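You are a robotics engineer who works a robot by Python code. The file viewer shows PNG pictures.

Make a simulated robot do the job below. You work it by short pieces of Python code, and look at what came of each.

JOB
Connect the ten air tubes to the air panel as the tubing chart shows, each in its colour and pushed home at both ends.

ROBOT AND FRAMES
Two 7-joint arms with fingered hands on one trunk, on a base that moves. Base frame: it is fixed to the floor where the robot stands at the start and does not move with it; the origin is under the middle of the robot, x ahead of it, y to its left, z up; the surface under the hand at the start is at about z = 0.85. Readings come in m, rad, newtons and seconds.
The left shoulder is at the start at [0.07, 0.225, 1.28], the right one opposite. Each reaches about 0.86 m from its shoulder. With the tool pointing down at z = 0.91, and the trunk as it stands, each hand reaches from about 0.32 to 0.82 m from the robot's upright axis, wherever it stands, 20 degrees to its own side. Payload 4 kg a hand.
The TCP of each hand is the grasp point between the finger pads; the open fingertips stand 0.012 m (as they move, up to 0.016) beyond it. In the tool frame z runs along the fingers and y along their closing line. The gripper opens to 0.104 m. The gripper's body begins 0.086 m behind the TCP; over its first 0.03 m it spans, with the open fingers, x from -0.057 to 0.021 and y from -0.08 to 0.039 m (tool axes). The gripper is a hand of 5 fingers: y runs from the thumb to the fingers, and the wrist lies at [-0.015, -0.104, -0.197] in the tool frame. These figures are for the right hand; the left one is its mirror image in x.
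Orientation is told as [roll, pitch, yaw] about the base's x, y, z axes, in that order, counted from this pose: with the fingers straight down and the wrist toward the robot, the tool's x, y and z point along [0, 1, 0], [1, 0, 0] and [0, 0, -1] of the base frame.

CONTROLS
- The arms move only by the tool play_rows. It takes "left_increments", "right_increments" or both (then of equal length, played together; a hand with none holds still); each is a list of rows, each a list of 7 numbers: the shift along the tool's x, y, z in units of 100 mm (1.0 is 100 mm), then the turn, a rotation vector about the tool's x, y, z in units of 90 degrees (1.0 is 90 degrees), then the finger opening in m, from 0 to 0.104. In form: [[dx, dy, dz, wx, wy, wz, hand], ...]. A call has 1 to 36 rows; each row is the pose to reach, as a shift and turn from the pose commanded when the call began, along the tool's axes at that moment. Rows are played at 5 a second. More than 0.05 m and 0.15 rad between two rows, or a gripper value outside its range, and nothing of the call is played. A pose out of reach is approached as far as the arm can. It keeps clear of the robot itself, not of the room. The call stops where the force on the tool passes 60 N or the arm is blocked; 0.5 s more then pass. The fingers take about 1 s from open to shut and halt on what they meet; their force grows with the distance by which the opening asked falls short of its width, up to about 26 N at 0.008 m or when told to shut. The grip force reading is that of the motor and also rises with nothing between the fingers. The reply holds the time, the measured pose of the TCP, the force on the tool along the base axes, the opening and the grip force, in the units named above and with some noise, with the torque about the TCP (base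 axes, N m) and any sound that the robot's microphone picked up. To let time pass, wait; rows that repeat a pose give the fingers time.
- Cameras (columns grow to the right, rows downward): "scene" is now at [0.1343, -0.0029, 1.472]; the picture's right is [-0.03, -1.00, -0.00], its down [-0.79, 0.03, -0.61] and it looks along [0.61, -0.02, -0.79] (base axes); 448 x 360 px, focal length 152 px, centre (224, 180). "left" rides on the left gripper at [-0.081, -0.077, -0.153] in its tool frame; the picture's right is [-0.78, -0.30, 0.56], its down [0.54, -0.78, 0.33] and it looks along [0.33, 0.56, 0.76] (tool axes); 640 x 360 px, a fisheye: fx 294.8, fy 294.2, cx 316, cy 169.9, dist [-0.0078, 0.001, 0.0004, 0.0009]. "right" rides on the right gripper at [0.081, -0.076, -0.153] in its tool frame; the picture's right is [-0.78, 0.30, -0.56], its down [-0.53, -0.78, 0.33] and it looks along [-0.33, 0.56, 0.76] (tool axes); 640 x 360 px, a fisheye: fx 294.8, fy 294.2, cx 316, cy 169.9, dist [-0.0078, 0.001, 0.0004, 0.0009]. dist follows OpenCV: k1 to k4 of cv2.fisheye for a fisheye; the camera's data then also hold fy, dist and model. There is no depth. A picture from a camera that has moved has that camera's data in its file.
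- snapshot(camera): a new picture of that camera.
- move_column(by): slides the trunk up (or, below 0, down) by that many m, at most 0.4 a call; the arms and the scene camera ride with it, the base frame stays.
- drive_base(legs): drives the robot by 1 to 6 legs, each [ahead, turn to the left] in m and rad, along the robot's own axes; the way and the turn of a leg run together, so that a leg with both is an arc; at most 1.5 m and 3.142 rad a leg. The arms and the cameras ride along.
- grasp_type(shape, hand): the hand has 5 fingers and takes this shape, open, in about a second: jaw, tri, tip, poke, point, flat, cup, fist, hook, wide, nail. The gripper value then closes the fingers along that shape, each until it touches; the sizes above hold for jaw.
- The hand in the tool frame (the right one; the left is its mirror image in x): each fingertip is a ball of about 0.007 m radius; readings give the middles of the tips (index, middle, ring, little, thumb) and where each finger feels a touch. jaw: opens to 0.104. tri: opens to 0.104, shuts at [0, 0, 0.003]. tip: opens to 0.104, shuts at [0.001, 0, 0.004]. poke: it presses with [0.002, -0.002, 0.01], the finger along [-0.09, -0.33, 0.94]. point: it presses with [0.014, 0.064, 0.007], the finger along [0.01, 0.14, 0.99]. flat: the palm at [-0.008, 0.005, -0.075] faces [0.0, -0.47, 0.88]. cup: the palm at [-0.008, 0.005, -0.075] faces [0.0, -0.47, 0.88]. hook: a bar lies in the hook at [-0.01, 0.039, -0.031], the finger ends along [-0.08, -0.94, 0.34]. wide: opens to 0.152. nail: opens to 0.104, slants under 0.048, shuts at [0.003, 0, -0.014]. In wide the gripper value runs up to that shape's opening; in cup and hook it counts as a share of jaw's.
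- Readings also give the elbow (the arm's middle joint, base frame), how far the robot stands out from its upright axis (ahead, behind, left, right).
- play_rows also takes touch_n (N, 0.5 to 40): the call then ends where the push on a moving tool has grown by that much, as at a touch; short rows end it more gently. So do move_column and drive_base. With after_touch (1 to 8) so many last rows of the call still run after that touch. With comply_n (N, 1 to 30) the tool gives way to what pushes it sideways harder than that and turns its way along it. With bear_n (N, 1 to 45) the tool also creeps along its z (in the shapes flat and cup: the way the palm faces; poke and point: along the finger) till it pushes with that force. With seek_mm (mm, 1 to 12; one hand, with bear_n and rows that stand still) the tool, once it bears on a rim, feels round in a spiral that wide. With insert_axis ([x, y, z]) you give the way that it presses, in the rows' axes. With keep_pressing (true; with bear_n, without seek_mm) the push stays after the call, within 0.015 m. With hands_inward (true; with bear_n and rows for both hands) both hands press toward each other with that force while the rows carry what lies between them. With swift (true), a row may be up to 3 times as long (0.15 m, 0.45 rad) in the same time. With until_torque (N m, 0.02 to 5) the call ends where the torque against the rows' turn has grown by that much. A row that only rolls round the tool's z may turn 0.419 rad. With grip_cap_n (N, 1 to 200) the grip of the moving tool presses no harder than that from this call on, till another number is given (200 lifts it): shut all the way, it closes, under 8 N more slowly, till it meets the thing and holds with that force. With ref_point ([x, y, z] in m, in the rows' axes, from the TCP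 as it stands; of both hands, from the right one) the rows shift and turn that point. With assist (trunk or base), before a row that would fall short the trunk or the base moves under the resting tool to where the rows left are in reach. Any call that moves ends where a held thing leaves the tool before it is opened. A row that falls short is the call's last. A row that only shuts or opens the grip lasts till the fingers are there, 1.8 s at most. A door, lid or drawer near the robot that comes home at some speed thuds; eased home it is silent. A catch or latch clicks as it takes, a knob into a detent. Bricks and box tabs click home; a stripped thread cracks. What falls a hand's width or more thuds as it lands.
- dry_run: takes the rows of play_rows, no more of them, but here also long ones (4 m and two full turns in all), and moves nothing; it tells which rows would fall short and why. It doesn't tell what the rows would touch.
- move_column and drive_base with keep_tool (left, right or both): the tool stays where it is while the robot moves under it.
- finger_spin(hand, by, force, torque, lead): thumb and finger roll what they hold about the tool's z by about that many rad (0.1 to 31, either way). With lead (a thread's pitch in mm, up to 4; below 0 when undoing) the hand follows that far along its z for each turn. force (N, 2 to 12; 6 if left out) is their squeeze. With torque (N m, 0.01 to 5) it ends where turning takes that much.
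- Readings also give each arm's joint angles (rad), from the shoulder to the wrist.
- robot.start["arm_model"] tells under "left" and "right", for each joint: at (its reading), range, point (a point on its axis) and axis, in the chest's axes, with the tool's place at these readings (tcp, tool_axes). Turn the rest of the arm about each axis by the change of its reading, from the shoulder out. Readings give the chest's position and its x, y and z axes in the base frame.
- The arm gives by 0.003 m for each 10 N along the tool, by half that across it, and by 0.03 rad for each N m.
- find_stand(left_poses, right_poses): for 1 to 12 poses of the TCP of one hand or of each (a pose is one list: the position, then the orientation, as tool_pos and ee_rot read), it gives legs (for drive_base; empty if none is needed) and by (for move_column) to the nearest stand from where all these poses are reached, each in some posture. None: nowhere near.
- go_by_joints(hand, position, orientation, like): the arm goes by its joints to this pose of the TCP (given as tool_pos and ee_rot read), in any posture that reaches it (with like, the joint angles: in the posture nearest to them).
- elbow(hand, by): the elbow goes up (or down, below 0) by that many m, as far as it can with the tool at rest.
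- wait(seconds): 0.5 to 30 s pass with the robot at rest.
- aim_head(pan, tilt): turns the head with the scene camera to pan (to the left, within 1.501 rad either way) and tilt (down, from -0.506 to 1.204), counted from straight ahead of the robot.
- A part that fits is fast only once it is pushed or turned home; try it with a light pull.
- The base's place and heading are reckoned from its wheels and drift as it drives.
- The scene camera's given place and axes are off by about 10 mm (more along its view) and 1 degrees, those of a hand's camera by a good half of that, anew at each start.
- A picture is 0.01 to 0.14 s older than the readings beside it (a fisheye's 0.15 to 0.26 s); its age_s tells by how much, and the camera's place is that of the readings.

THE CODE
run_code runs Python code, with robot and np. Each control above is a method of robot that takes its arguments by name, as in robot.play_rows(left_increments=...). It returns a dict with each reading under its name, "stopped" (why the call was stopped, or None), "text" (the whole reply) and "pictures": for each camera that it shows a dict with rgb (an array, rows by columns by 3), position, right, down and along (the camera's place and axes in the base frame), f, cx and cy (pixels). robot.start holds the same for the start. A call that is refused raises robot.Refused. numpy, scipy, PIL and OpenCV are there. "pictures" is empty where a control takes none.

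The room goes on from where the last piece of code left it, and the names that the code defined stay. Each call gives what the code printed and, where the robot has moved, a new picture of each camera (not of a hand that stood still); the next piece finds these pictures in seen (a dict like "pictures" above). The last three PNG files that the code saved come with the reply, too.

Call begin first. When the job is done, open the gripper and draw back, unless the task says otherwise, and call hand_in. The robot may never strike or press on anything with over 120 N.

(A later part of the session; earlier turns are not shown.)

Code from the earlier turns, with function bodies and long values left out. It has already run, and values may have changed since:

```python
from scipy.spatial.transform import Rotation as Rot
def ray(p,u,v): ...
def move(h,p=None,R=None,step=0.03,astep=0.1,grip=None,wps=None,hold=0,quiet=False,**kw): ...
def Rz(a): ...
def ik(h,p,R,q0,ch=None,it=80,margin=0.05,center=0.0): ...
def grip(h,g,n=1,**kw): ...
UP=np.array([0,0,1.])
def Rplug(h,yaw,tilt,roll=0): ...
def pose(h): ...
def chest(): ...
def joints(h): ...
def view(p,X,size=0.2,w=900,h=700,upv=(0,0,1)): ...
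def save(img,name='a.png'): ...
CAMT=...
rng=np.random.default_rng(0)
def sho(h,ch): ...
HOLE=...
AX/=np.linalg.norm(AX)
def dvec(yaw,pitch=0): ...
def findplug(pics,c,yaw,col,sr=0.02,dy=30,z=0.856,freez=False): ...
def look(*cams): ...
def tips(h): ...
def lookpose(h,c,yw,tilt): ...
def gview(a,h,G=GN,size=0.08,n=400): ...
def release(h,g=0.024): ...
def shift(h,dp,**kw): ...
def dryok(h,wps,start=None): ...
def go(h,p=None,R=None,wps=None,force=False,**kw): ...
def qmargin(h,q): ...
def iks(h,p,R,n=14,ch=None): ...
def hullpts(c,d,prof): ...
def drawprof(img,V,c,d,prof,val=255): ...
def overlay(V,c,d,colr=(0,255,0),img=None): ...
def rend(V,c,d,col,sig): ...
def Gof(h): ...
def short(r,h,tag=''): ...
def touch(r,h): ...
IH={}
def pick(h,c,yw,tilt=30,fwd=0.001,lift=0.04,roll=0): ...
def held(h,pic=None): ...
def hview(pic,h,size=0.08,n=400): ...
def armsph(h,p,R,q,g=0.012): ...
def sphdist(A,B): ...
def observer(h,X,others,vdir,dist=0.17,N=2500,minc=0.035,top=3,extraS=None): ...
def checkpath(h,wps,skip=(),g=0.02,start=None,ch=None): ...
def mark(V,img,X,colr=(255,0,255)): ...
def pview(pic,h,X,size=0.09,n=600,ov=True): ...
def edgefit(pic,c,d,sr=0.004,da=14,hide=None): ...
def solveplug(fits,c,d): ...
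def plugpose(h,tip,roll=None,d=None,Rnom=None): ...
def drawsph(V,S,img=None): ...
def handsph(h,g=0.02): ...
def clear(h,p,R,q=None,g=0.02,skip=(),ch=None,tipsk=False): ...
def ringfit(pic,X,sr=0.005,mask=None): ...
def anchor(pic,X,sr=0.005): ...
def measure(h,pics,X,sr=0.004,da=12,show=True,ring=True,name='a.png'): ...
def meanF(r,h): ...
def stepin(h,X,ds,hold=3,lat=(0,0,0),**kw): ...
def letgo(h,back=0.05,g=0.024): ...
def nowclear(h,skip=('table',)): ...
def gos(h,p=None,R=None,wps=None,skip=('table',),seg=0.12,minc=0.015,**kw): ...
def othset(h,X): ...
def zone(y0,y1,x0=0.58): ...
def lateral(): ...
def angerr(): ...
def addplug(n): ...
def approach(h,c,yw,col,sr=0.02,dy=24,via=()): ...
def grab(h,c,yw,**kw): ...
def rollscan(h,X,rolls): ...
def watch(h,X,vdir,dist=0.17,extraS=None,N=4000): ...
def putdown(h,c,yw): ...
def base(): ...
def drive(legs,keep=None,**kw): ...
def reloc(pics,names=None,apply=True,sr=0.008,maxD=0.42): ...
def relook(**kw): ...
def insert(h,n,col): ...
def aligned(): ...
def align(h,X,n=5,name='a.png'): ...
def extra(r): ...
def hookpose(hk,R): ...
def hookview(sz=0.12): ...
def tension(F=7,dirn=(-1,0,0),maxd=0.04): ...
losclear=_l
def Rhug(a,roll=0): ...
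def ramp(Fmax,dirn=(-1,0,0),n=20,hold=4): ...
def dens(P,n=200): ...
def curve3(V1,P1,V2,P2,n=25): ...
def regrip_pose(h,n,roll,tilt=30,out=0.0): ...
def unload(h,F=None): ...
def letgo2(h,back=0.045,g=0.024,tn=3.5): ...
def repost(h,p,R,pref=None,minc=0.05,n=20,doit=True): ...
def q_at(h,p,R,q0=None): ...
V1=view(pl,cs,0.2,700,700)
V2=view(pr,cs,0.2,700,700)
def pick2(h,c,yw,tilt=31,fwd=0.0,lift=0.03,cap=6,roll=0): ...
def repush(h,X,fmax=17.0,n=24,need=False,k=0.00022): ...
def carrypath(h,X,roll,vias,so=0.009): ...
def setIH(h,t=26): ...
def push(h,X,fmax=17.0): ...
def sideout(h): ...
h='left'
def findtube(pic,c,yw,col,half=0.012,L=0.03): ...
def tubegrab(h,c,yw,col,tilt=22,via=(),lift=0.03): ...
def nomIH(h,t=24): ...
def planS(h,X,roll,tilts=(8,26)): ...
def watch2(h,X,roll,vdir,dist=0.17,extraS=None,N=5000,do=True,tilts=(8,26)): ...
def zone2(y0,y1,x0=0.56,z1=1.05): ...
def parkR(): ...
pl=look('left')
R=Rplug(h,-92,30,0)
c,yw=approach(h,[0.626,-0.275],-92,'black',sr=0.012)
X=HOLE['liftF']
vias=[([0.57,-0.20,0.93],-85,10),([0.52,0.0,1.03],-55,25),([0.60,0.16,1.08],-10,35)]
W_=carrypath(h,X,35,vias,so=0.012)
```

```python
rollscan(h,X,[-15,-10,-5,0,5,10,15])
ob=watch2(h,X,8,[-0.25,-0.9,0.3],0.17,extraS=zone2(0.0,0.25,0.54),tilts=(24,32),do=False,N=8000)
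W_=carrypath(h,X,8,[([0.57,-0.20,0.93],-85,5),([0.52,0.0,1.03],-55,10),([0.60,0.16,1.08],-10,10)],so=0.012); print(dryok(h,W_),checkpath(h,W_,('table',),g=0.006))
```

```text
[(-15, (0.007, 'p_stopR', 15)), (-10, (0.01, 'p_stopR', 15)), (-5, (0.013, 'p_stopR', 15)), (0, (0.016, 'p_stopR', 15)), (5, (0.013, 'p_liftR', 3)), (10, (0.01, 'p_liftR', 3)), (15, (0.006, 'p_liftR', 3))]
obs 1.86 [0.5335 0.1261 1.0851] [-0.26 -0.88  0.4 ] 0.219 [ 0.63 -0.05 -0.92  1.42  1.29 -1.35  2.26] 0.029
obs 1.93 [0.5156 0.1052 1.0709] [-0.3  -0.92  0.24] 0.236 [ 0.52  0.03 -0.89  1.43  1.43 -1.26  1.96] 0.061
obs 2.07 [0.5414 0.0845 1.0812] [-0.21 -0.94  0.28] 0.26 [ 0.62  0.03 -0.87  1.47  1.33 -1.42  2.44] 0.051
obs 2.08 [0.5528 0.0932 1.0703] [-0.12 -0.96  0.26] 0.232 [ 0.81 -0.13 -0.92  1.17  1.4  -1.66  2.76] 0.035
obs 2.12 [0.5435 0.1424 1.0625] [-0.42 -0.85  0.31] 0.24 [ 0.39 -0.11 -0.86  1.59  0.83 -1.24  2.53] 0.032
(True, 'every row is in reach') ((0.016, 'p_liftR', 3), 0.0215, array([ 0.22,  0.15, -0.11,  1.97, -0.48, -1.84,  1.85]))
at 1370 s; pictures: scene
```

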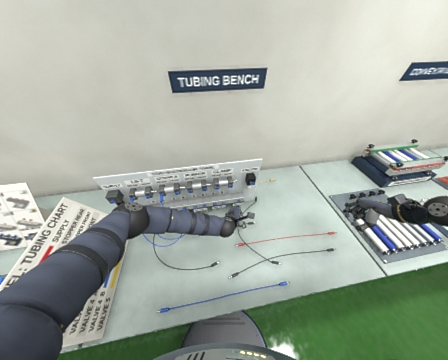

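```python
vias=[([0.57,-0.20,0.93],-85,5),([0.53,0.0,1.03],-55,10),([0.61,0.16,1.08],-10,10)]
W_=carrypath(h,X,6,vias,so=0.012)+[plugpose(h,X+0.022*AX,6)]; ok,t=dryok(h,W_); print(t)
if ok: ok=pick2(h,c,yw,tilt=32,cap=5)
if ok:
    setIH(h,30); W_=carrypath(h,X,6,vias,so=0.012)
    r=gos(h,wps=W_,step=0.035,astep=0.14,seg=0.3,minc=0.008); short(r,h); print(joints(h))
    print(watch2(h,X,6,[-0.25,-0.9,0.33],0.17,extraS=zone2(0.0,0.25,0.54),tilts=(22,32),N=8000))
    measure(h,look(h,'right'),X,sr=0.006,da=21)
```

```text
every row is in reach
down G [ 0.6248 -0.2722  0.8596] F [0.9 1.  1.6] gap 0.0245 gf 0.1 touch None STOP stopped in row 6 (left hand): the force on the tool changed by as much
shut G [ 0.6249 -0.2723  0.8592] F [0.9 0.1 2.6] gap 0.0053 gf 5.4 touch  [[-0.0021, 0.003, -0.0098], [-0.001, -0.008, -0.012]] 
8mm G [ 0.626  -0.2718  0.8651] F [ 0.7 -0.7 -0.4] gap 0.0048 gf 5.4 touch  [[-0.0022, 0.0027, -0.0097], [-0.0008, -0.0081, -0.0113]] 
lift G [ 0.623  -0.2728  0.8899] F [ 0.  -0.4  0.7] gap 0.0048 gf 4.6 touch  [[-0.0022, 0.0025, -0.0099], [-0.0008, -0.0088, -0.0117]] 
elbow up (0.032, 'chart15', 32) [ 1.2   0.25 -2.1   1.69  0.2  -1.02  2.61]
 G [0.6783 0.1883 1.0638] F [0.  0.2 0. ] gap 0.0048 gf 5.0 touch  [[-0.0022, 0.0033, -0.011], [-0.0006, -0.008, -0.011]] 
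[ 0.969  0.913 -1.344  1.967  0.52  -1.841  2.915]
obs 2.15 [0.5343 0.1049 1.0465] [-0.39 -0.84  0.37] 0.256 [ 0.45 -0.09 -0.87  1.65  0.74 -1.51  2.62] 0.036
obs 2.17 [0.5476 0.1082 1.0633] [-0.24 -0.95  0.18] 0.241 [ 0.61 -0.07 -0.86  1.38  1.28 -1.46  2.72] 0.048
obs 2.24 [0.5531 0.0655 1.0914] [-0.14 -0.9   0.42] 0.27 [ 0.79 -0.   -0.93  1.45  1.29 -1.62  2.66] 0.035
obs 2.33 [0.5279 0.116  1.0854] [-0.39 -0.89  0.25] 0.267 [ 0.44 -0.05 -0.82  1.65  1.06 -1.39  2.82] 0.029
obs 2.34 [0.5223 0.1453 1.0487] [-0.52 -0.82  0.25] 0.249 [ 0.27 -0.09 -0.86  1.65  0.76 -1.15  2.43] 0.053
True
ring [(0.96, array([-1.2,  0.1, -0.2])), (0.95, array([-2.3,  0.7, -1. ]))]
fits [(0.59, (3.2, 0.5, 4.5)), (0.37, (4.1, -1.8, 1.2))]
tip-hole mm: along -8.9  y 3.4 z -3.4 | plug yaw 4.8 pitch -1.6 | err 0.60 IH (array([-0.0028, -0.0021, -0.0076]), array([-0.8558,  0.0928,  0.509 ]))
at 1395 s; pictures: scene, right, left, a.png
```

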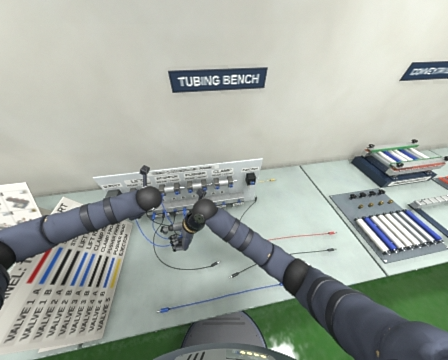

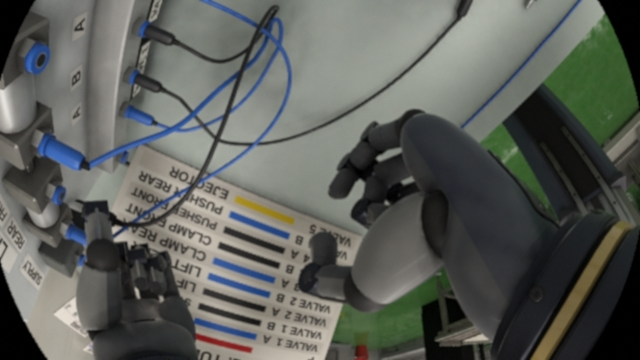

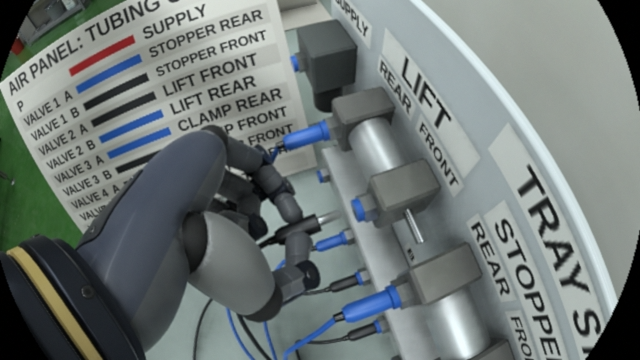

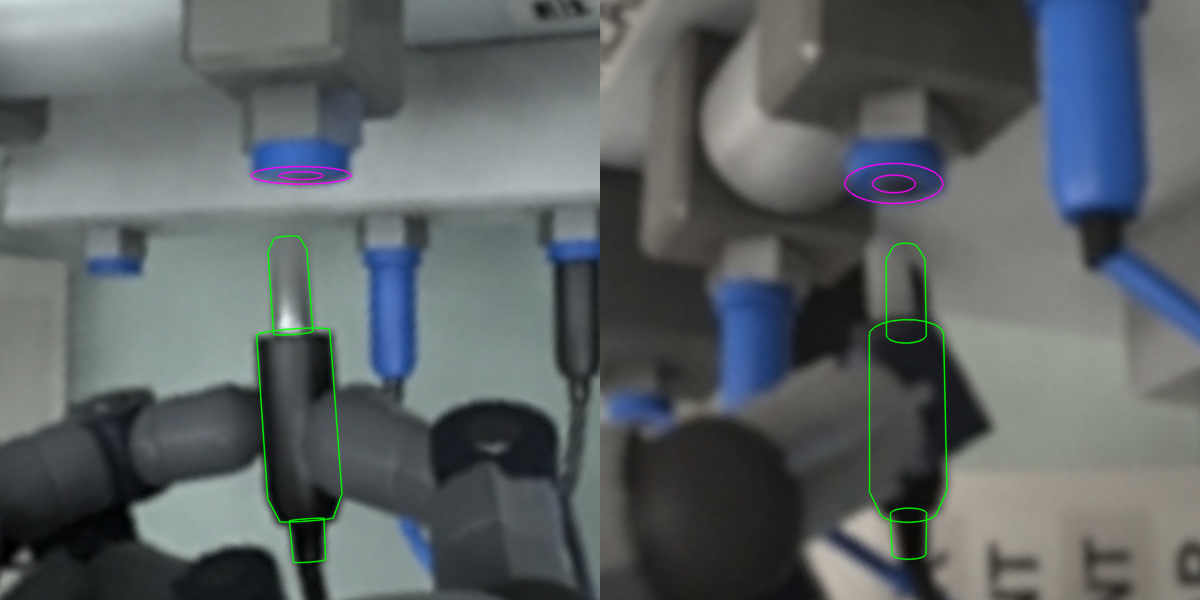

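```python
def orbit(o,X,az,el=0,closer=0):
    p,R=pose(o); cam=p+R@CAMT[o][0]; v=(cam-X)/np.linalg.norm(cam-X); ax=np.cross(v,UP); ax/=np.linalg.norm(ax)
    Q=Rz(np.radians(az))@Rot.from_rotvec(ax*np.radians(el)).as_matrix()
    return X+Q@(p-X)-closer*(Q@v),Q@R
for az,el,cl in ((15,0,0),(18,-4,0),(18,-4,0.02),(20,-6,0)):
    w=[orbit('right',X,az,el,cl)]; print(az,el,cl,w[0][0],dryok('right',w),checkpath('right',w))
```

```text
15 0 0 [0.5616 0.0592 1.0468] (True, 'every row is in reach') ((0.063, 'other', 0), 0.0, array([ 0.7 ,  0.04, -0.94,  1.46,  1.13, -1.48,  2.33]))
18 -4 0 [0.5686 0.0524 1.036 ] (True, 'every row is in reach') ((0.052, 'cyl', 20), 0.0, array([ 0.7 ,  0.06, -0.94,  1.38,  1.21, -1.43,  2.18]))
18 -4 0.02 [0.5716 0.0713 1.0301] (True, 'every row is in reach') ((0.045, 'cyl', 20), 0.0, array([ 0.7 ,  0.01, -0.95,  1.32,  1.19, -1.4 ,  2.17]))
20 -6 0 [0.5734 0.0482 1.0306] (True, 'every row is in reach') ((0.039, 'cyl', 20), 0.0, array([ 0.7 ,  0.06, -0.93,  1.32,  1.26, -1.41,  2.09]))
at 1395 s; pictures: scene
```

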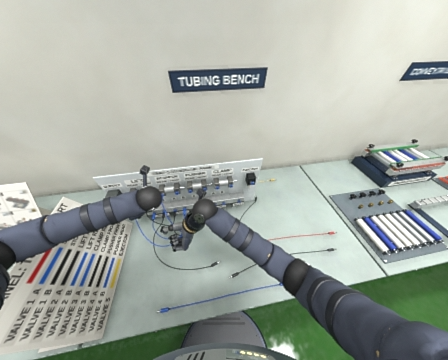

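```python
p,R=orbit('right',X,17,0,0.01); r=move('right',p,R,step=0.01,astep=0.05,touch_n=3,quiet=True); short(r,'right')
IH[h]=(np.array([-0.0025,-0.0025,-0.0098]),IH[h][1])
measure(h,look(h,'right'),X,sr=0.002,da=8)
```

```text
G [0.5726 0.0492 1.0484] F [-0.3  0.7 -0.9] gap 0.0244 gf 0.1 touch None 
ring [(0.96, array([-1.3, -0.2, -0.3])), (0.96, array([-2.1,  0.3, -0.3]))]
fits [(0.59, (1.0, -0.4, -2.3)), (0.49, (2.0, 0.5, 6.4))]
tip-hole mm: along -9.4  y 1.2 z 1.2 | plug yaw -0.3 pitch 6.6 | err 0.40 IH (array([-0.0027, -0.0017, -0.0083]), array([-0.9191, -0.0099,  0.3938]))
at 1398 s; pictures: scene, right, a.png
```

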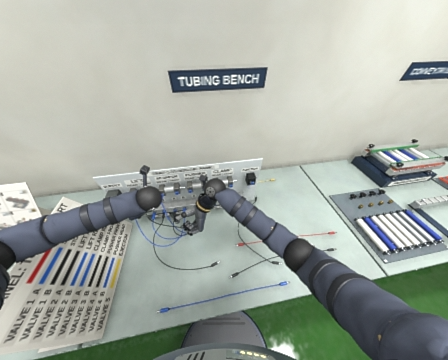

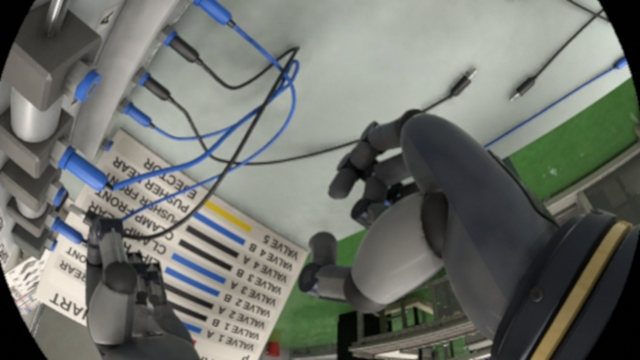

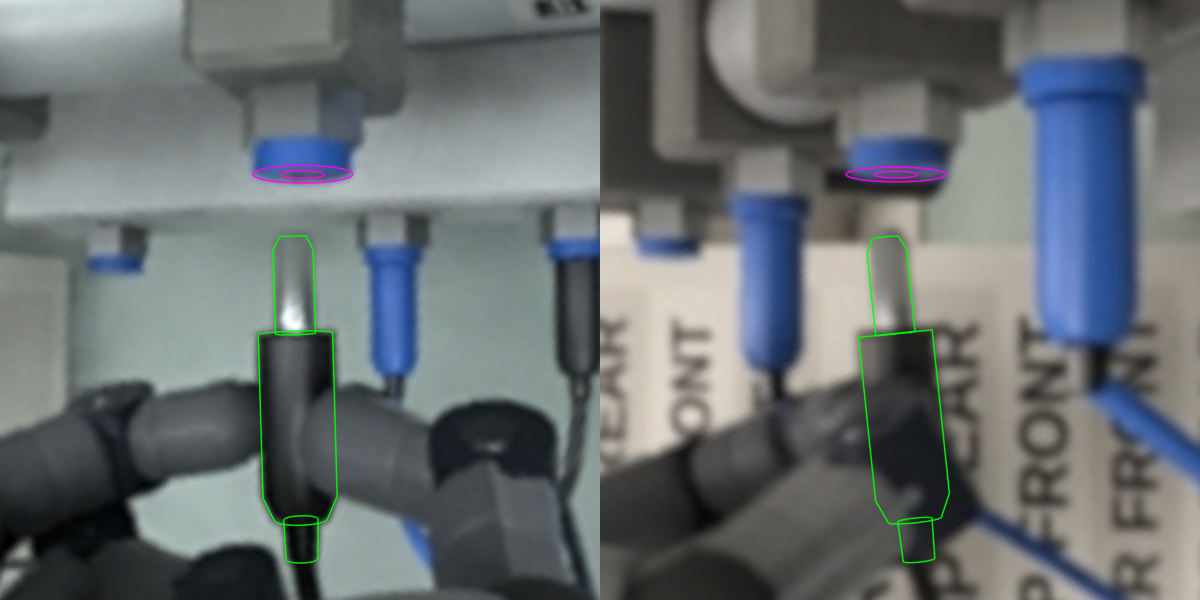

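```python
print(dryok(h,[plugpose(h,X-0.006*AX),plugpose(h,X+0.024*AX)]))
insert(h,'liftF','black'); print(joints(h))
```

```text
(True, 'every row is in reach')
ring [(0.94, array([-3.3, -0.8, -0.4])), (0.94, array([-2.2,  0.3, -0.3]))]
fits [(0.61, (-0.2, 0.8, 0.0)), (0.51, (1.2, 1.2, 0.3))]
tip-hole mm: along -4.6  y 0.2 z 1.0 | plug yaw 0.8 pitch 0.1 | err 0.32 IH (array([-0.0039, -0.0013, -0.009 ]), array([-0.9188, -0.0007,  0.3948]))
ring [(0.93, array([-2.1,  0.2, -0.1])), (0.95, array([-2.2,  0.3, -0.3]))]
fits [(0.61, (-0.2, -0.2, 0.0)), (0.51, (0.2, -0.9, -1.2))]
tip-hole mm: along -4.6  y -0.0 z -0.6 | plug yaw 1.0 pitch -1.2 | err 0.16 IH (array([-0.0036, -0.0012, -0.0083]), array([-0.9102,  0.0062,  0.414 ]))
-2.5:0.2 -0.0:0.5 1.8:0.9 2.2:1.7 3.7:3.3 5.7:2.6 in  [[-0.0019, 0.0039, -0.0082], [0.0004, -0.008, -0.0094]]
1.5:3.6(0.1) 2.7:3.2(0.6) 2.7:4.4(0.5) 3.6:5.6(0.5) 6.0:7.5(0.3) 6.8:8.8(0.6) 7.1:10.3(0.4) 7.3:11.5(0.4) 9.4:9.1(0.9)[heard: snap] 10.0:9.6(0.9) 11.1:12.9(0.8) 11.4:14.4(0.7) 11.5:16.2(0.7) 12.3:16.6(1.4) 12.6:16.1(0.7) 15.1:17.4(1.3) F [-17.4   0.8  -1.2] gf 26.2 None  [[0.0002, 0.004, -0.007], [0.0004, -0.007, -0.0082]]
HOME liftF
[ 1.038  0.841 -1.325  1.784  0.634 -1.831  2.77 ]
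at 1423 s; pictures: scene, right, left, a.png, b.png
```

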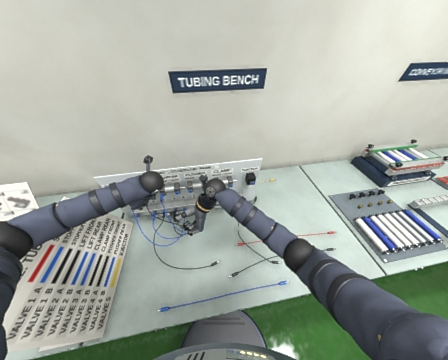

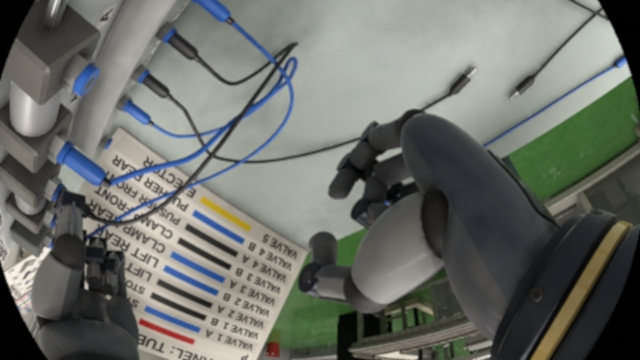

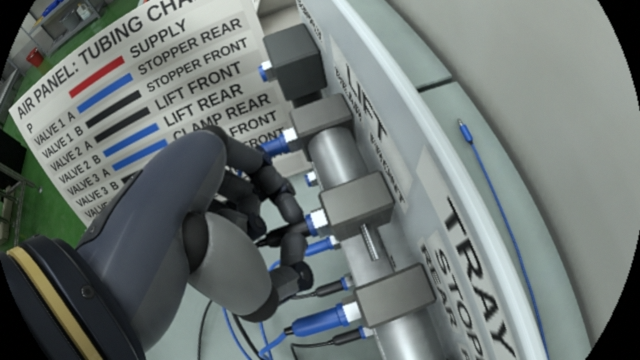

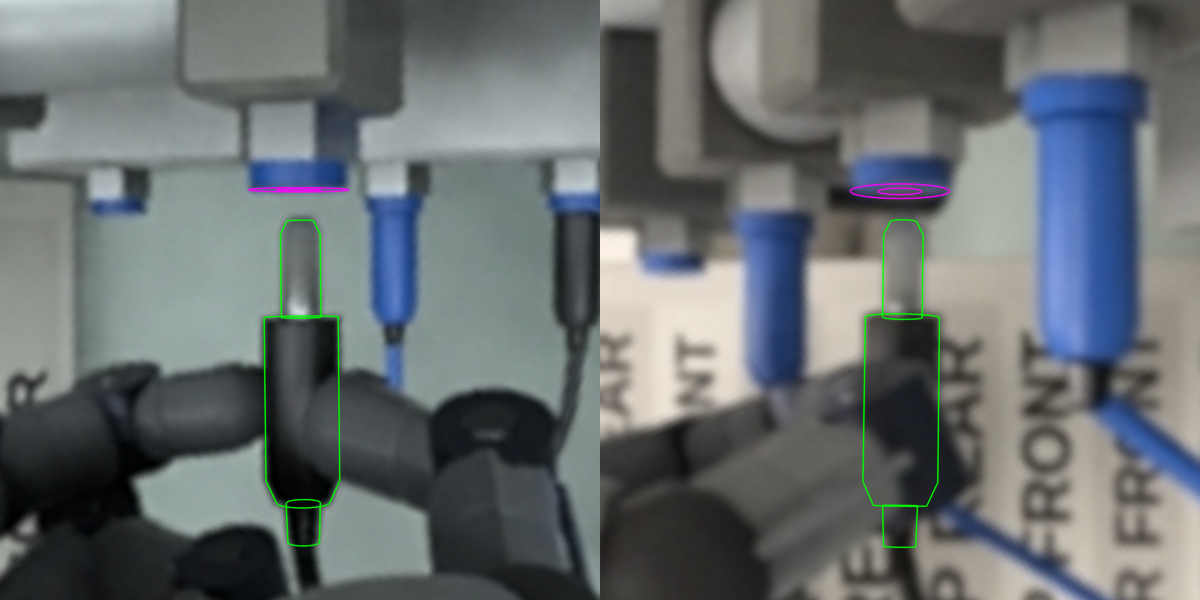

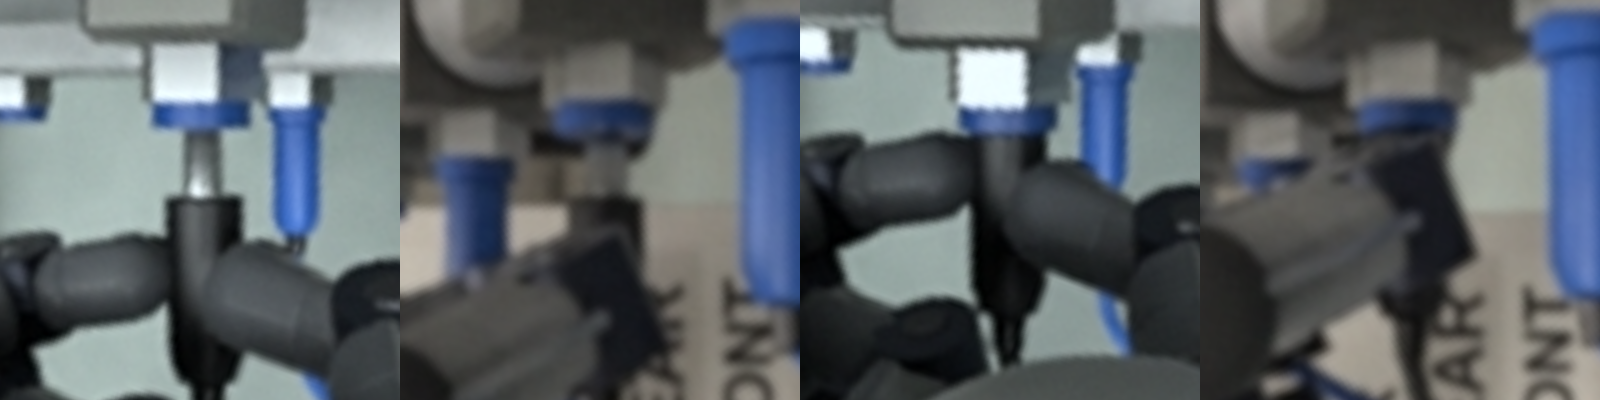

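```python
print(unload(h)); r=letgo2(h,0.05,g=0.02)
p,R=pose('right'); gos('right',p+[-0.02,-0.12,0.02],R); pr=look('right')
parkR()
gos(h,wps=[([0.60,0.18,1.14],None),([0.52,0.12,1.08],Rplug(h,-60,28,15))],seg=0.25); grip(h,0.024,2)
pl=look('left'); V1=view(pl,[0.61,0.07,0.92],0.32,700,700); V2=view(pr,[0.61,0.07,0.92],0.32,700,700); save(np.hstack([V1['rgb'],V2['rgb']]),'a.png')
```

```text
[-0.0833 -1.0077 -2.31  ]
letgo G [0.6829 0.1917 1.1125] F [ 0.2 -0.4  0.2] gap 0.0206 gf 0.1 touch None 
Traceback (most recent call last):
  File "code196", line 5, in <module>
    gos(h,wps=[([0.60,0.18,1.14],None),([0.52,0.12,1.08],Rplug(h,-60,28,15))],seg=0.25); grip(h,0.024,2)
    ~~~^^^^^^^^^^^^^^^^^^^^^^^^^^^^^^^^^^^^^^^^^^^^^^^^^^^^^^^^^^^^^^^^^^^^^^^^^^^^^^^^
  File "code71", line 5, in gos
    if not ok: raise Exception(t)
               ^^^^^^^^^^^^^^^^^^
Exception: left hand would fall short: row 3, 8, 9, 10, 11 (row 3: joint 6, 7 at its end (1 is at the shoulder); short by 0.027 m and 0.0 rad; the last pose is in reach with the trunk moved by 0.05 m; with assist the robot looks for a place from which the rows are in reach)
at 1439 s; pictures: scene, right, left
```

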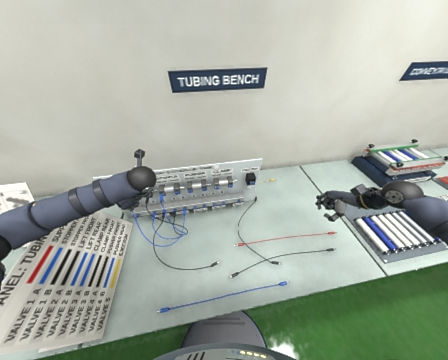

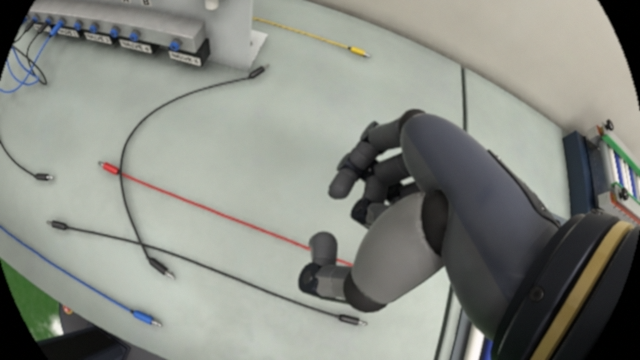

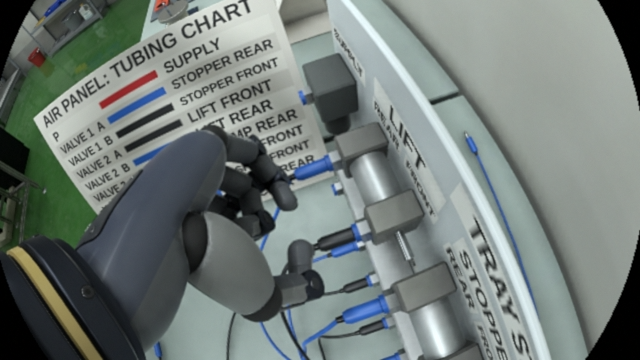

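```python
gos(h,wps=[([0.64,0.16,1.135],Rplug(h,-25,28,25)),([0.55,0.06,1.09],Rplug(h,-70,28,20))],seg=0.25); grip(h,0.024,2)
pl=look('left'); V1=view(pl,[0.61,0.07,0.92],0.32,700,700); V2=view(pr,[0.61,0.07,0.92],0.32,700,700); save(np.hstack([V1['rgb'],V2['rgb']]),'a.png'); print(joints(h))
```

```text
[ 0.923  1.182 -1.278  2.389  0.766 -1.201  2.04 ]
at 1444 s; pictures: scene, left, a.png
```

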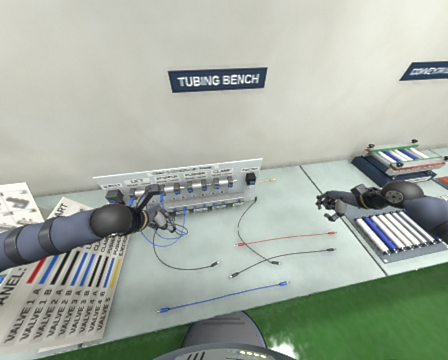

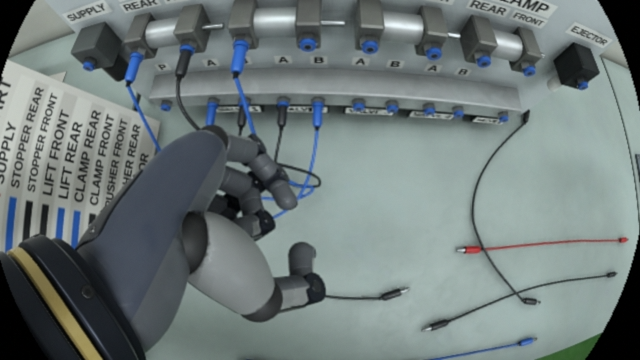

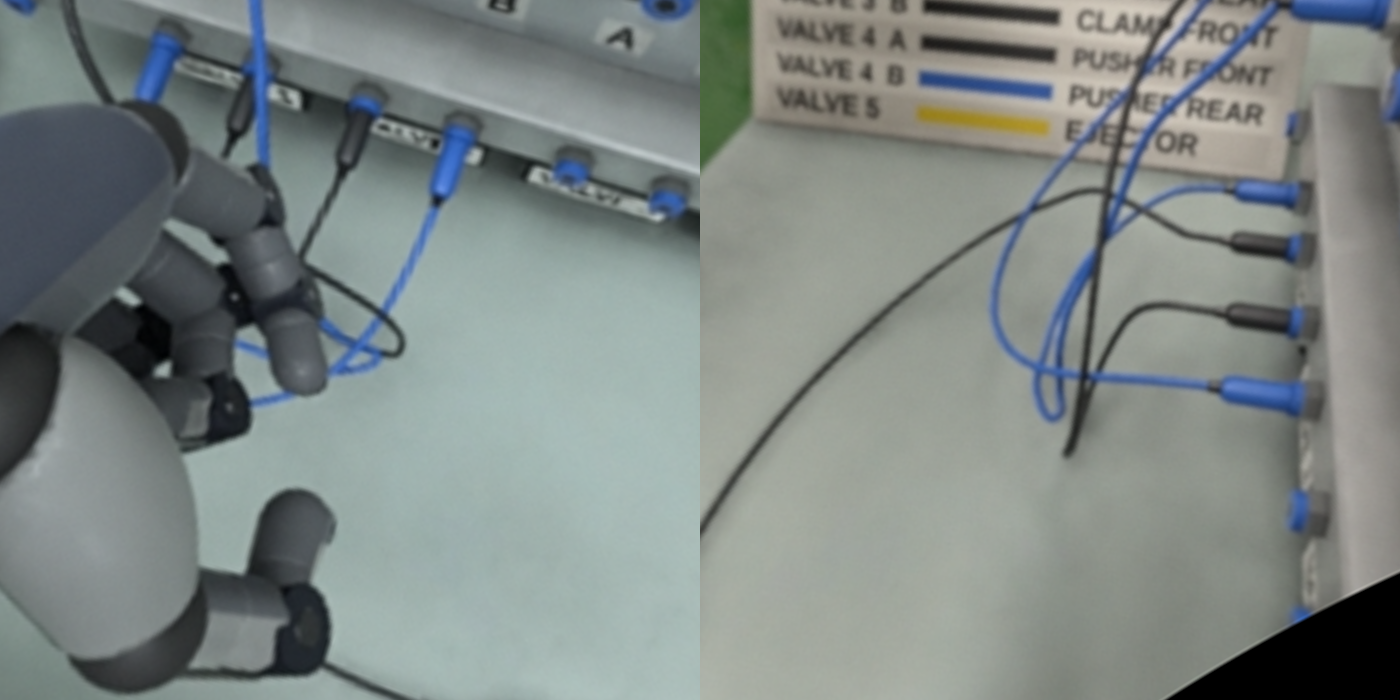

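```python
c,yw,s,ims=findplug(pl,np.array([0.485,-0.055,0.856]),-80,'black',sr=0.02)
c,yw=approach(h,c[:2],yw,'black',sr=0.01); print(c,yw,joints(h))
X=HOLE['stopF']; nomIH(h,28); rollscan(h,X,[-5,0,5,10,15])
vias=[([0.49,-0.05,0.93],-70,5),([0.54,0.02,1.03],-40,10),([0.61,0.05,1.08],-10,10)]
W_=carrypath(h,X,7,vias,so=0.012)+[plugpose(h,X+0.022*AX,7)]; print(dryok(h,W_),checkpath(h,W_,('table',),g=0.006))
```

```text
plug black [ 0.4663 -0.0581  0.856 ] -75.8 ncc 0.921
elbow up (0.022, 'chart15', 32) [ 1.26  1.19 -1.66  2.39  0.76 -1.1   2.15]
elbow up (0.03, 'chart15', 32) [ 1.6   1.16 -2.04  2.39  0.74 -1.    2.27]
plug black [ 0.464  -0.0576  0.856 ] -76.2 ncc 0.898
left t 1449.6 pos [ 0.4567 -0.0194  0.8897] rpy [-29.9   0.6  14. ] F [ 0.2  0.1 -0.6] gap 0.0235 gf 0.0 q [ 0.72  0.69 -2.    2.07 -0.38 -1.35  2.62] stop None 
[ 0.464  -0.0576  0.856 ] -76.21784070469737 [ 0.724  0.688 -1.998  2.072 -0.377 -1.349  2.615]
[(-5, (0.022, 'p_stopR', 3)), (0, (0.018, 'p_stopR', 3)), (5, (0.014, 'p_stopR', 3)), (10, (0.01, 'p_stopR', 3)), (15, (0.006, 'p_stopR', 3))]
(True, 'every row is in reach') ((0.002, 'c_stopF', 1), 0.0301, array([ 0.38, -0.22, -0.15,  1.68, -0.83, -1.78,  1.83]))
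at 1450 s; pictures: scene, left, a.png
```

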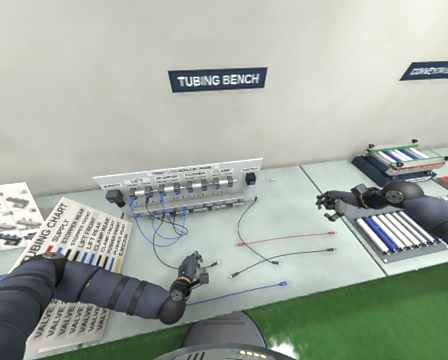

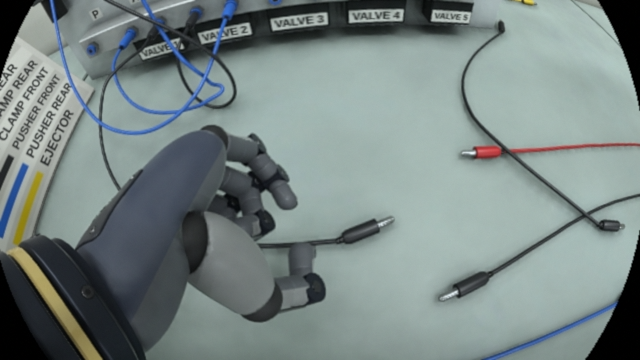

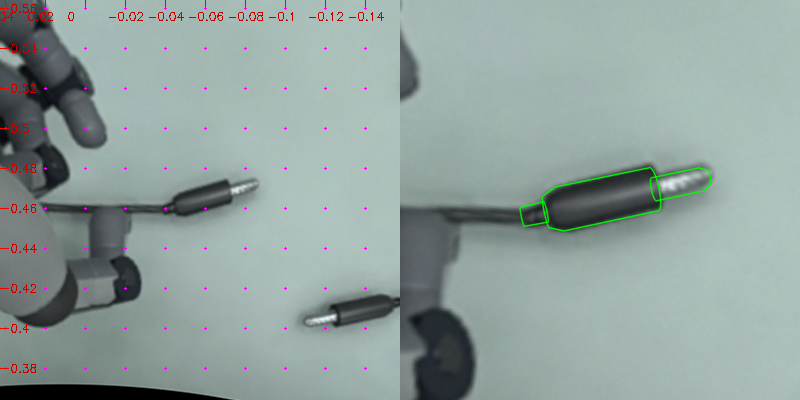

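```python
def observer(h,X,others,vdir,dist=0.17,N=2500,minc=0.035,top=3,extraS=None,spread=0.16,wa=3.0):
    s=1 if h=='right' else -1; cand=[]; vdir=np.asarray(vdir,float)/np.linalg.norm(vdir); o,M=CAMT[h]; R_now=pose(h)[1]; SH=sho(h,chest())
    for i in range(N):
        v=vdir+rng.normal(0,spread,3); v/=np.linalg.norm(v); D=dist*rng.uniform(0.9,1.7); cam=X+v*D
        u=rng.uniform(70,250); u=u if h=='right' else 632-u; vv=rng.uniform(60,300)
        dc=ray(dict(position=np.zeros(3),right=[1,0,0],down=[0,1,0],along=[0,0,1],f=294.8,fy=294.2,cx=316,cy=169.9,dist=[0,0,0,0],model='fisheye'),u,vv)[1]; dt=M@dc; dt/=np.linalg.norm(dt)
        R=Rot.align_vectors([-v],[dt])[0].as_matrix(); R=Rot.from_rotvec(v*rng.uniform(-np.pi,np.pi)).as_matrix()@R; p=cam-R@o
        sp=handsph(h); S=(p+sp[:,:3]@R.T,sp[:,3])
        if np.linalg.norm(S[0][19]-SH)>0.61: continue
        if min(sphdist(S,O) for O in others)<minc or clear(h,p,R)[0]<minc: continue
        if extraS is not None and sphdist(S,extraS)<0.01: continue
        if losclear(cam,X,(others[0][0][2:],others[0][1][2:]))<0.004: continue
        cand.append((D/dist+wa*np.arccos(v@vdir)+0.25*np.linalg.norm(Rot.from_matrix(R@R_now.T).as_rotvec()),p,R,v,D))
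    cand.sort(key=lambda t:t[0]); out=[]
    for sc,p,R,v,D in cand[:80]:
        q,e=ik(h,p,R,joints(h),it=45,center=0.05)
        if e>0.001 or qmargin(h,q)<0.15 or abs(q[5])<0.25: continue
        S=armsph(h,p,R,q); m=min(min(sphdist(S,O) for O in others),clear(h,p,R,q)[0])
        if m<minc: continue
        out.append((p,R,q))
        if len(out)<=3: print('obs',round(sc,2),p,v.round(2),round(D,3),q.round(2),round(m,3))
        if len(out)>=top: break
    return out
ok=pick2(h,c,yw,tilt=32,cap=5)
if ok:
    setIH(h,28); W_=carrypath(h,X,7,vias,so=0.012)
    r=gos(h,wps=W_,step=0.035,astep=0.14,seg=0.3,minc=0.008); short(r,h); print(joints(h))
    print(watch2(h,X,7,[-0.1,-0.94,0.32],0.17,extraS=zone2(0.0,0.25,0.54),tilts=(20,32),N=8000))
    measure(h,look(h,'right'),X,sr=0.005,da=15)
```

```text
down G [ 0.4624 -0.0585  0.8587] F [-0.5 -0.3  1.8] gap 0.0234 gf 0.1 touch None STOP stopped in row 5 (left hand): the force on the tool changed by as much
shut G [ 0.4631 -0.0584  0.8585] F [-0.2  0.3  3.1] gap 0.0057 gf 5.5 touch  [[-0.0033, 0.0037, -0.0139], [-0.0011, -0.009, -0.0128]] 
8mm G [ 0.4634 -0.0576  0.8647] F [ 0.2  0.1 -0.1] gap 0.0053 gf 3.7 touch  [[-0.0032, 0.0042, -0.013], [-0.0021, -0.0071, -0.0132]] 
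lift G [ 0.4631 -0.0588  0.8882] F [ 0.4 -0.6 -0.5] gap 0.0053 gf 3.9 touch  [[-0.0033, 0.0041, -0.0131], [-0.0021, -0.0069, -0.013]] 
ik warn 0.0798 [ 0.91  0.63 -1.35  2.21  0.5  -1.96  2.95]
 G [0.6793 0.0668 1.0616] F [ 0.3 -0.5 -0.6] gap 0.0046 gf 3.3 touch  [[-0.0036, 0.0027, -0.0131], [-0.0028, -0.0082, -0.0127]] 
[ 0.342 -0.031 -0.356  1.798 -0.651 -1.96   1.981]
obs 1.65 [ 0.6401 -0.0572  0.9601] [-0.14 -0.94  0.32] 0.21 [ 0.53  0.14 -0.79  1.45  0.62 -1.29  1.92] 0.05
obs 1.73 [ 0.5789 -0.0522  1.015 ] [-0.11 -0.93  0.34] 0.23 [ 0.65  0.26 -0.83  1.34  1.38 -1.36  1.39] 0.051
obs 1.75 [ 0.5896 -0.0596  1.0064] [-0.1  -0.93  0.36] 0.23 [ 0.66  0.26 -0.84  1.32  1.33 -1.34  1.33] 0.05
True
ring [(0.96, array([-1.6, -0.9, -0.5])), (0.92, array([-2.2,  0.7,  0.7]))]
fits [(0.54, (3.5, -1.5, -3.3)), (0.5, (4.3, -0.2, 3.9))]
tip-hole mm: along -8.9  y -0.1 z 0.6 | plug yaw -3.7 pitch 6.4 | err 0.20 IH (array([-0.0034, -0.0025, -0.0086]), array([-0.9208, -0.0828,  0.3811]))
at 1469 s; pictures: scene, right, left, a.png
```

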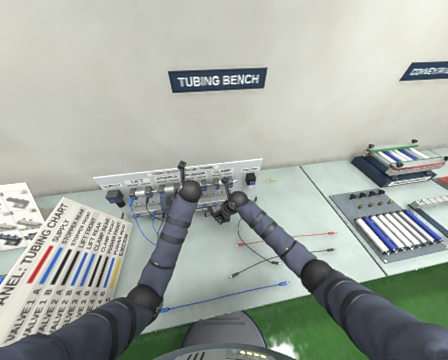

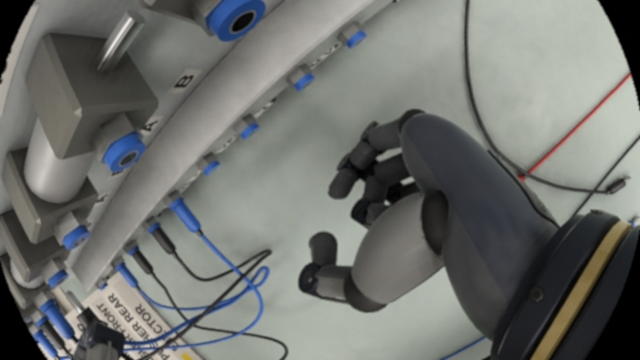

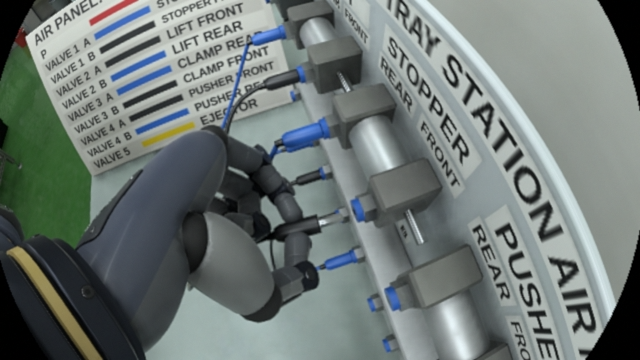

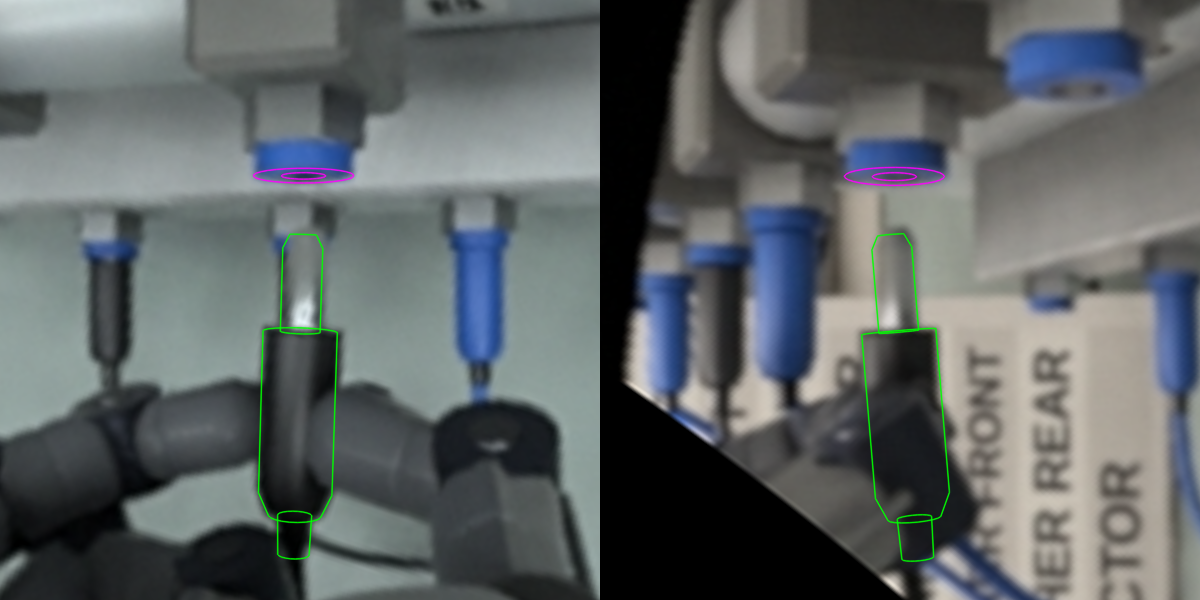

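```python
ok,t=dryok(h,[plugpose(h,X-0.006*AX),plugpose(h,X+0.024*AX)]); print(t)
p,R=plugpose(h,X-0.006*AX)
for q0 in (joints(h),np.array([1.0,0.6,-1.4,1.8,0.5,-1.8,2.8])):
    q,e=ik(h,p,R,q0,it=60,center=0.0); print(q.round(2),e)
if ok: insert(h,'stopF','black')
print(joints(h))
```

```text
every row is in reach
[ 0.38 -0.21 -0.19  1.71 -0.83 -1.96  1.83] 0.00018538912214355406
[ 1.08  0.53 -1.37  1.72  0.71 -1.96  2.95] 0.03477483773856592
ring [(0.93, array([-1.8, -0.7, -0.2])), (0.9, array([-1.9,  0.6,  0.4]))]
fits [(0.58, (1.9, 1.4, 1.5)), (0.56, (1.7, 0.9, 0.6))]
tip-hole mm: along -5.7  y -0.4 z 0.8 | plug yaw 1.6 pitch -0.1 | err 0.03 IH (array([-0.0053, -0.0018, -0.0085]), array([-0.9235, -0.0513,  0.3801]))
ring [(0.94, array([-2.1,  1.5,  0.4])), (0.89, array([-2.1,  0.6,  0.6]))]
fits [(0.58, (-1.7, -1.9, -0.3)), (0.56, (-1.2, -0.8, -0.3))]
tip-hole mm: along -4.5  y -0.0 z -0.4 | plug yaw 1.2 pitch 0.0 | err 0.16 IH (array([-0.0037, -0.0035, -0.0088]), array([-0.9227, -0.0588,  0.3811]))
-0.1:-0.0 0.6:0.0 1.8:0.1 2.8:0.9 4.3:2.3 in  [[-0.0022, 0.0033, -0.0099], [-0.0028, -0.0079, -0.011]]
0.1:3.8(1.7) 0.7:4.4(1.2) 3.3:3.1(1.0) 3.1:4.4(1.1) 4.3:5.9(1.4) 4.7:8.9(1.7) 5.8:9.4(1.4) 6.1:10.7(1.2) 8.1:10.0(1.2) 10.7:10.1(0.3) 10.9:10.3(0.7)[heard: snap] 11.1:10.7(0.9) 11.6:14.6(1.2) 11.9:16.8(0.8) 13.8:18.1(0.9) F [-18.1  -0.1  -0.8] gf 25.4 None  [[-0.0016, 0.0039, -0.0092], [-0.0027, -0.0068, -0.0106]]
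HOME stopF
[ 0.487 -0.077 -0.293  1.595 -0.63  -2.012  1.969]
at 1493 s; pictures: scene, left, a.png, b.png
```

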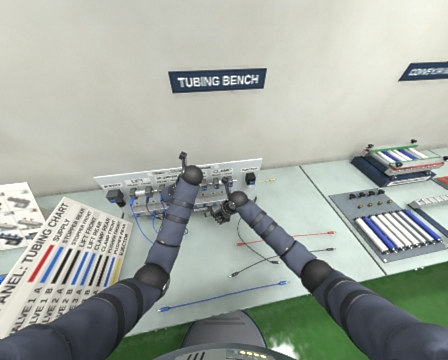

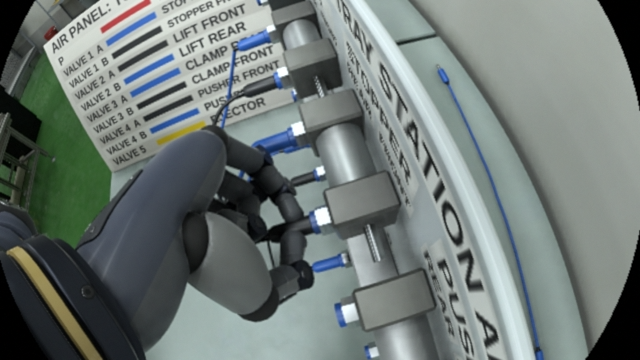

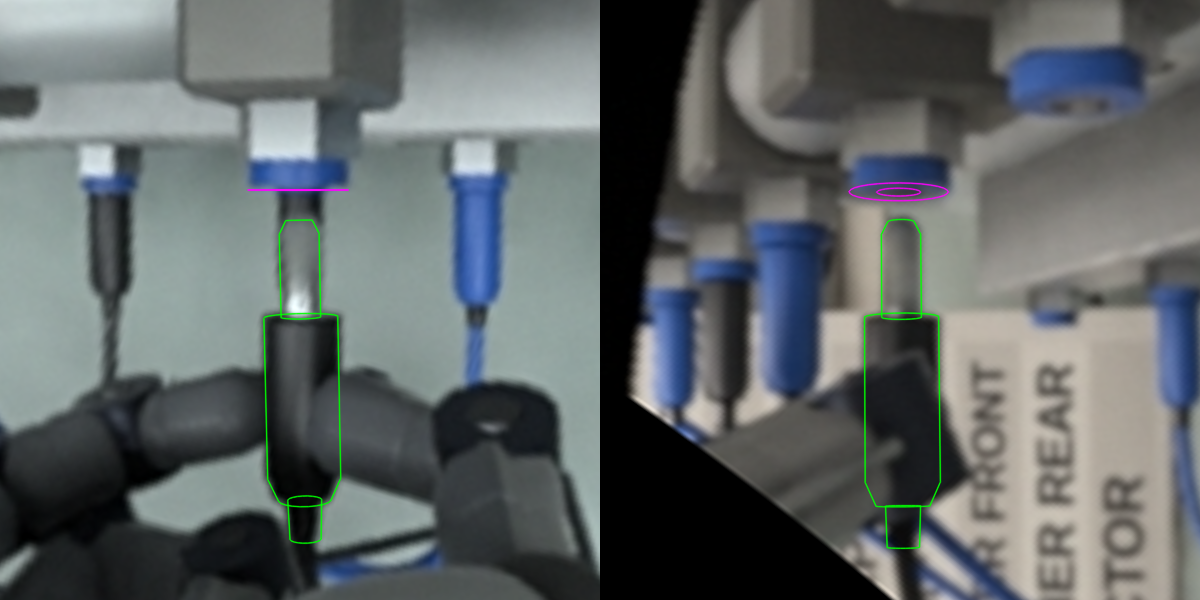

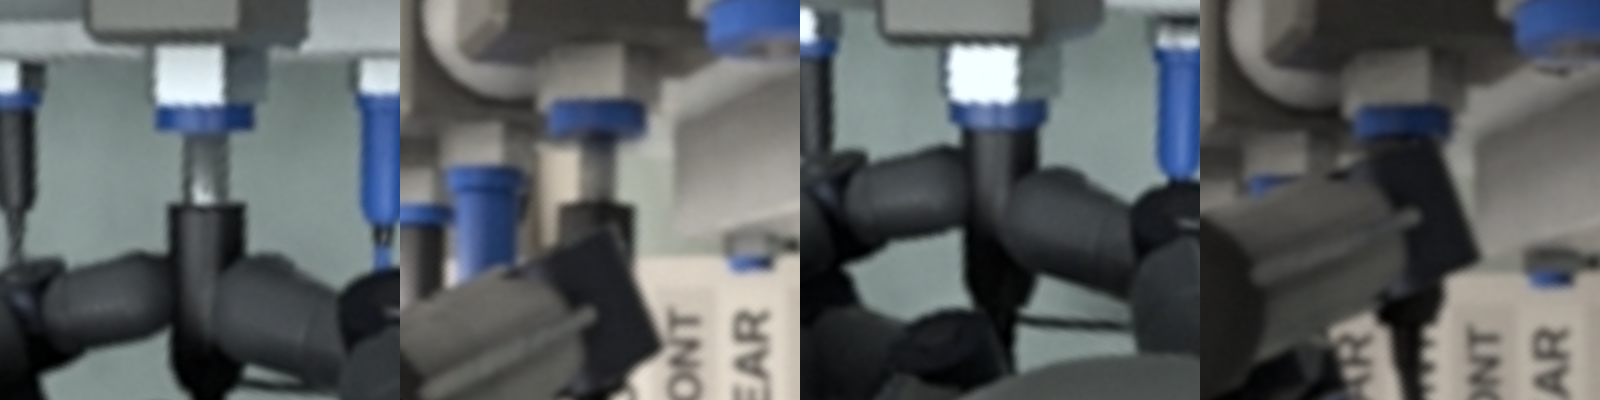

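```python
print(unload(h)); r=grip(h,0.02,4); p,R=pose(h)
R2=Rot.from_rotvec([0,-0.12,0]).as_matrix()@R
W_=[(p-0.05*R[:,2]-0.004*AX,R2)]; print(dryok(h,W_)); r=move(h,wps=W_,step=0.005,touch_n=3,quiet=True); short(r,h)
p,R=pose('right'); gos('right',p+[-0.04,-0.12,0.03],R); pr=look('right')
gos(h,wps=[([0.64,0.08,1.14],Rplug(h,-25,35,25)),([0.56,0.10,1.10],Rplug(h,-70,28,20))],seg=0.25); grip(h,0.024,2)
pl=look('left'); V1=view(pl,[0.61,0.07,0.92],0.36,700,700); V2=view(pr,[0.61,0.07,0.92],0.36,700,700); save(np.hstack([V1['rgb'],V2['rgb']]),'a.png'); print(joints(h))
```

```text
[-0.1276  0.4616  0.54  ]
(False, "left hand would fall short: row 2 (row 2: the arm would meet the robot's body; short by 0.004 m and 0.017 rad; the last pose is in reach with the trunk moved by 0.05 m; with assist the robot looks for a place from which the rows are in reach)")
 G [0.68   0.0687 1.1056] F [ 0.4 -0.5  0.9] gap 0.0199 gf 0.1 touch None 
ik warn 0.0154 [ 0.17  0.15  0.05  2.36  0.18 -1.96  1.29]
[ 0.051  0.482  0.019  2.374  0.618 -1.796  1.194]
at 1508 s; pictures: scene, right, left, a.png
```

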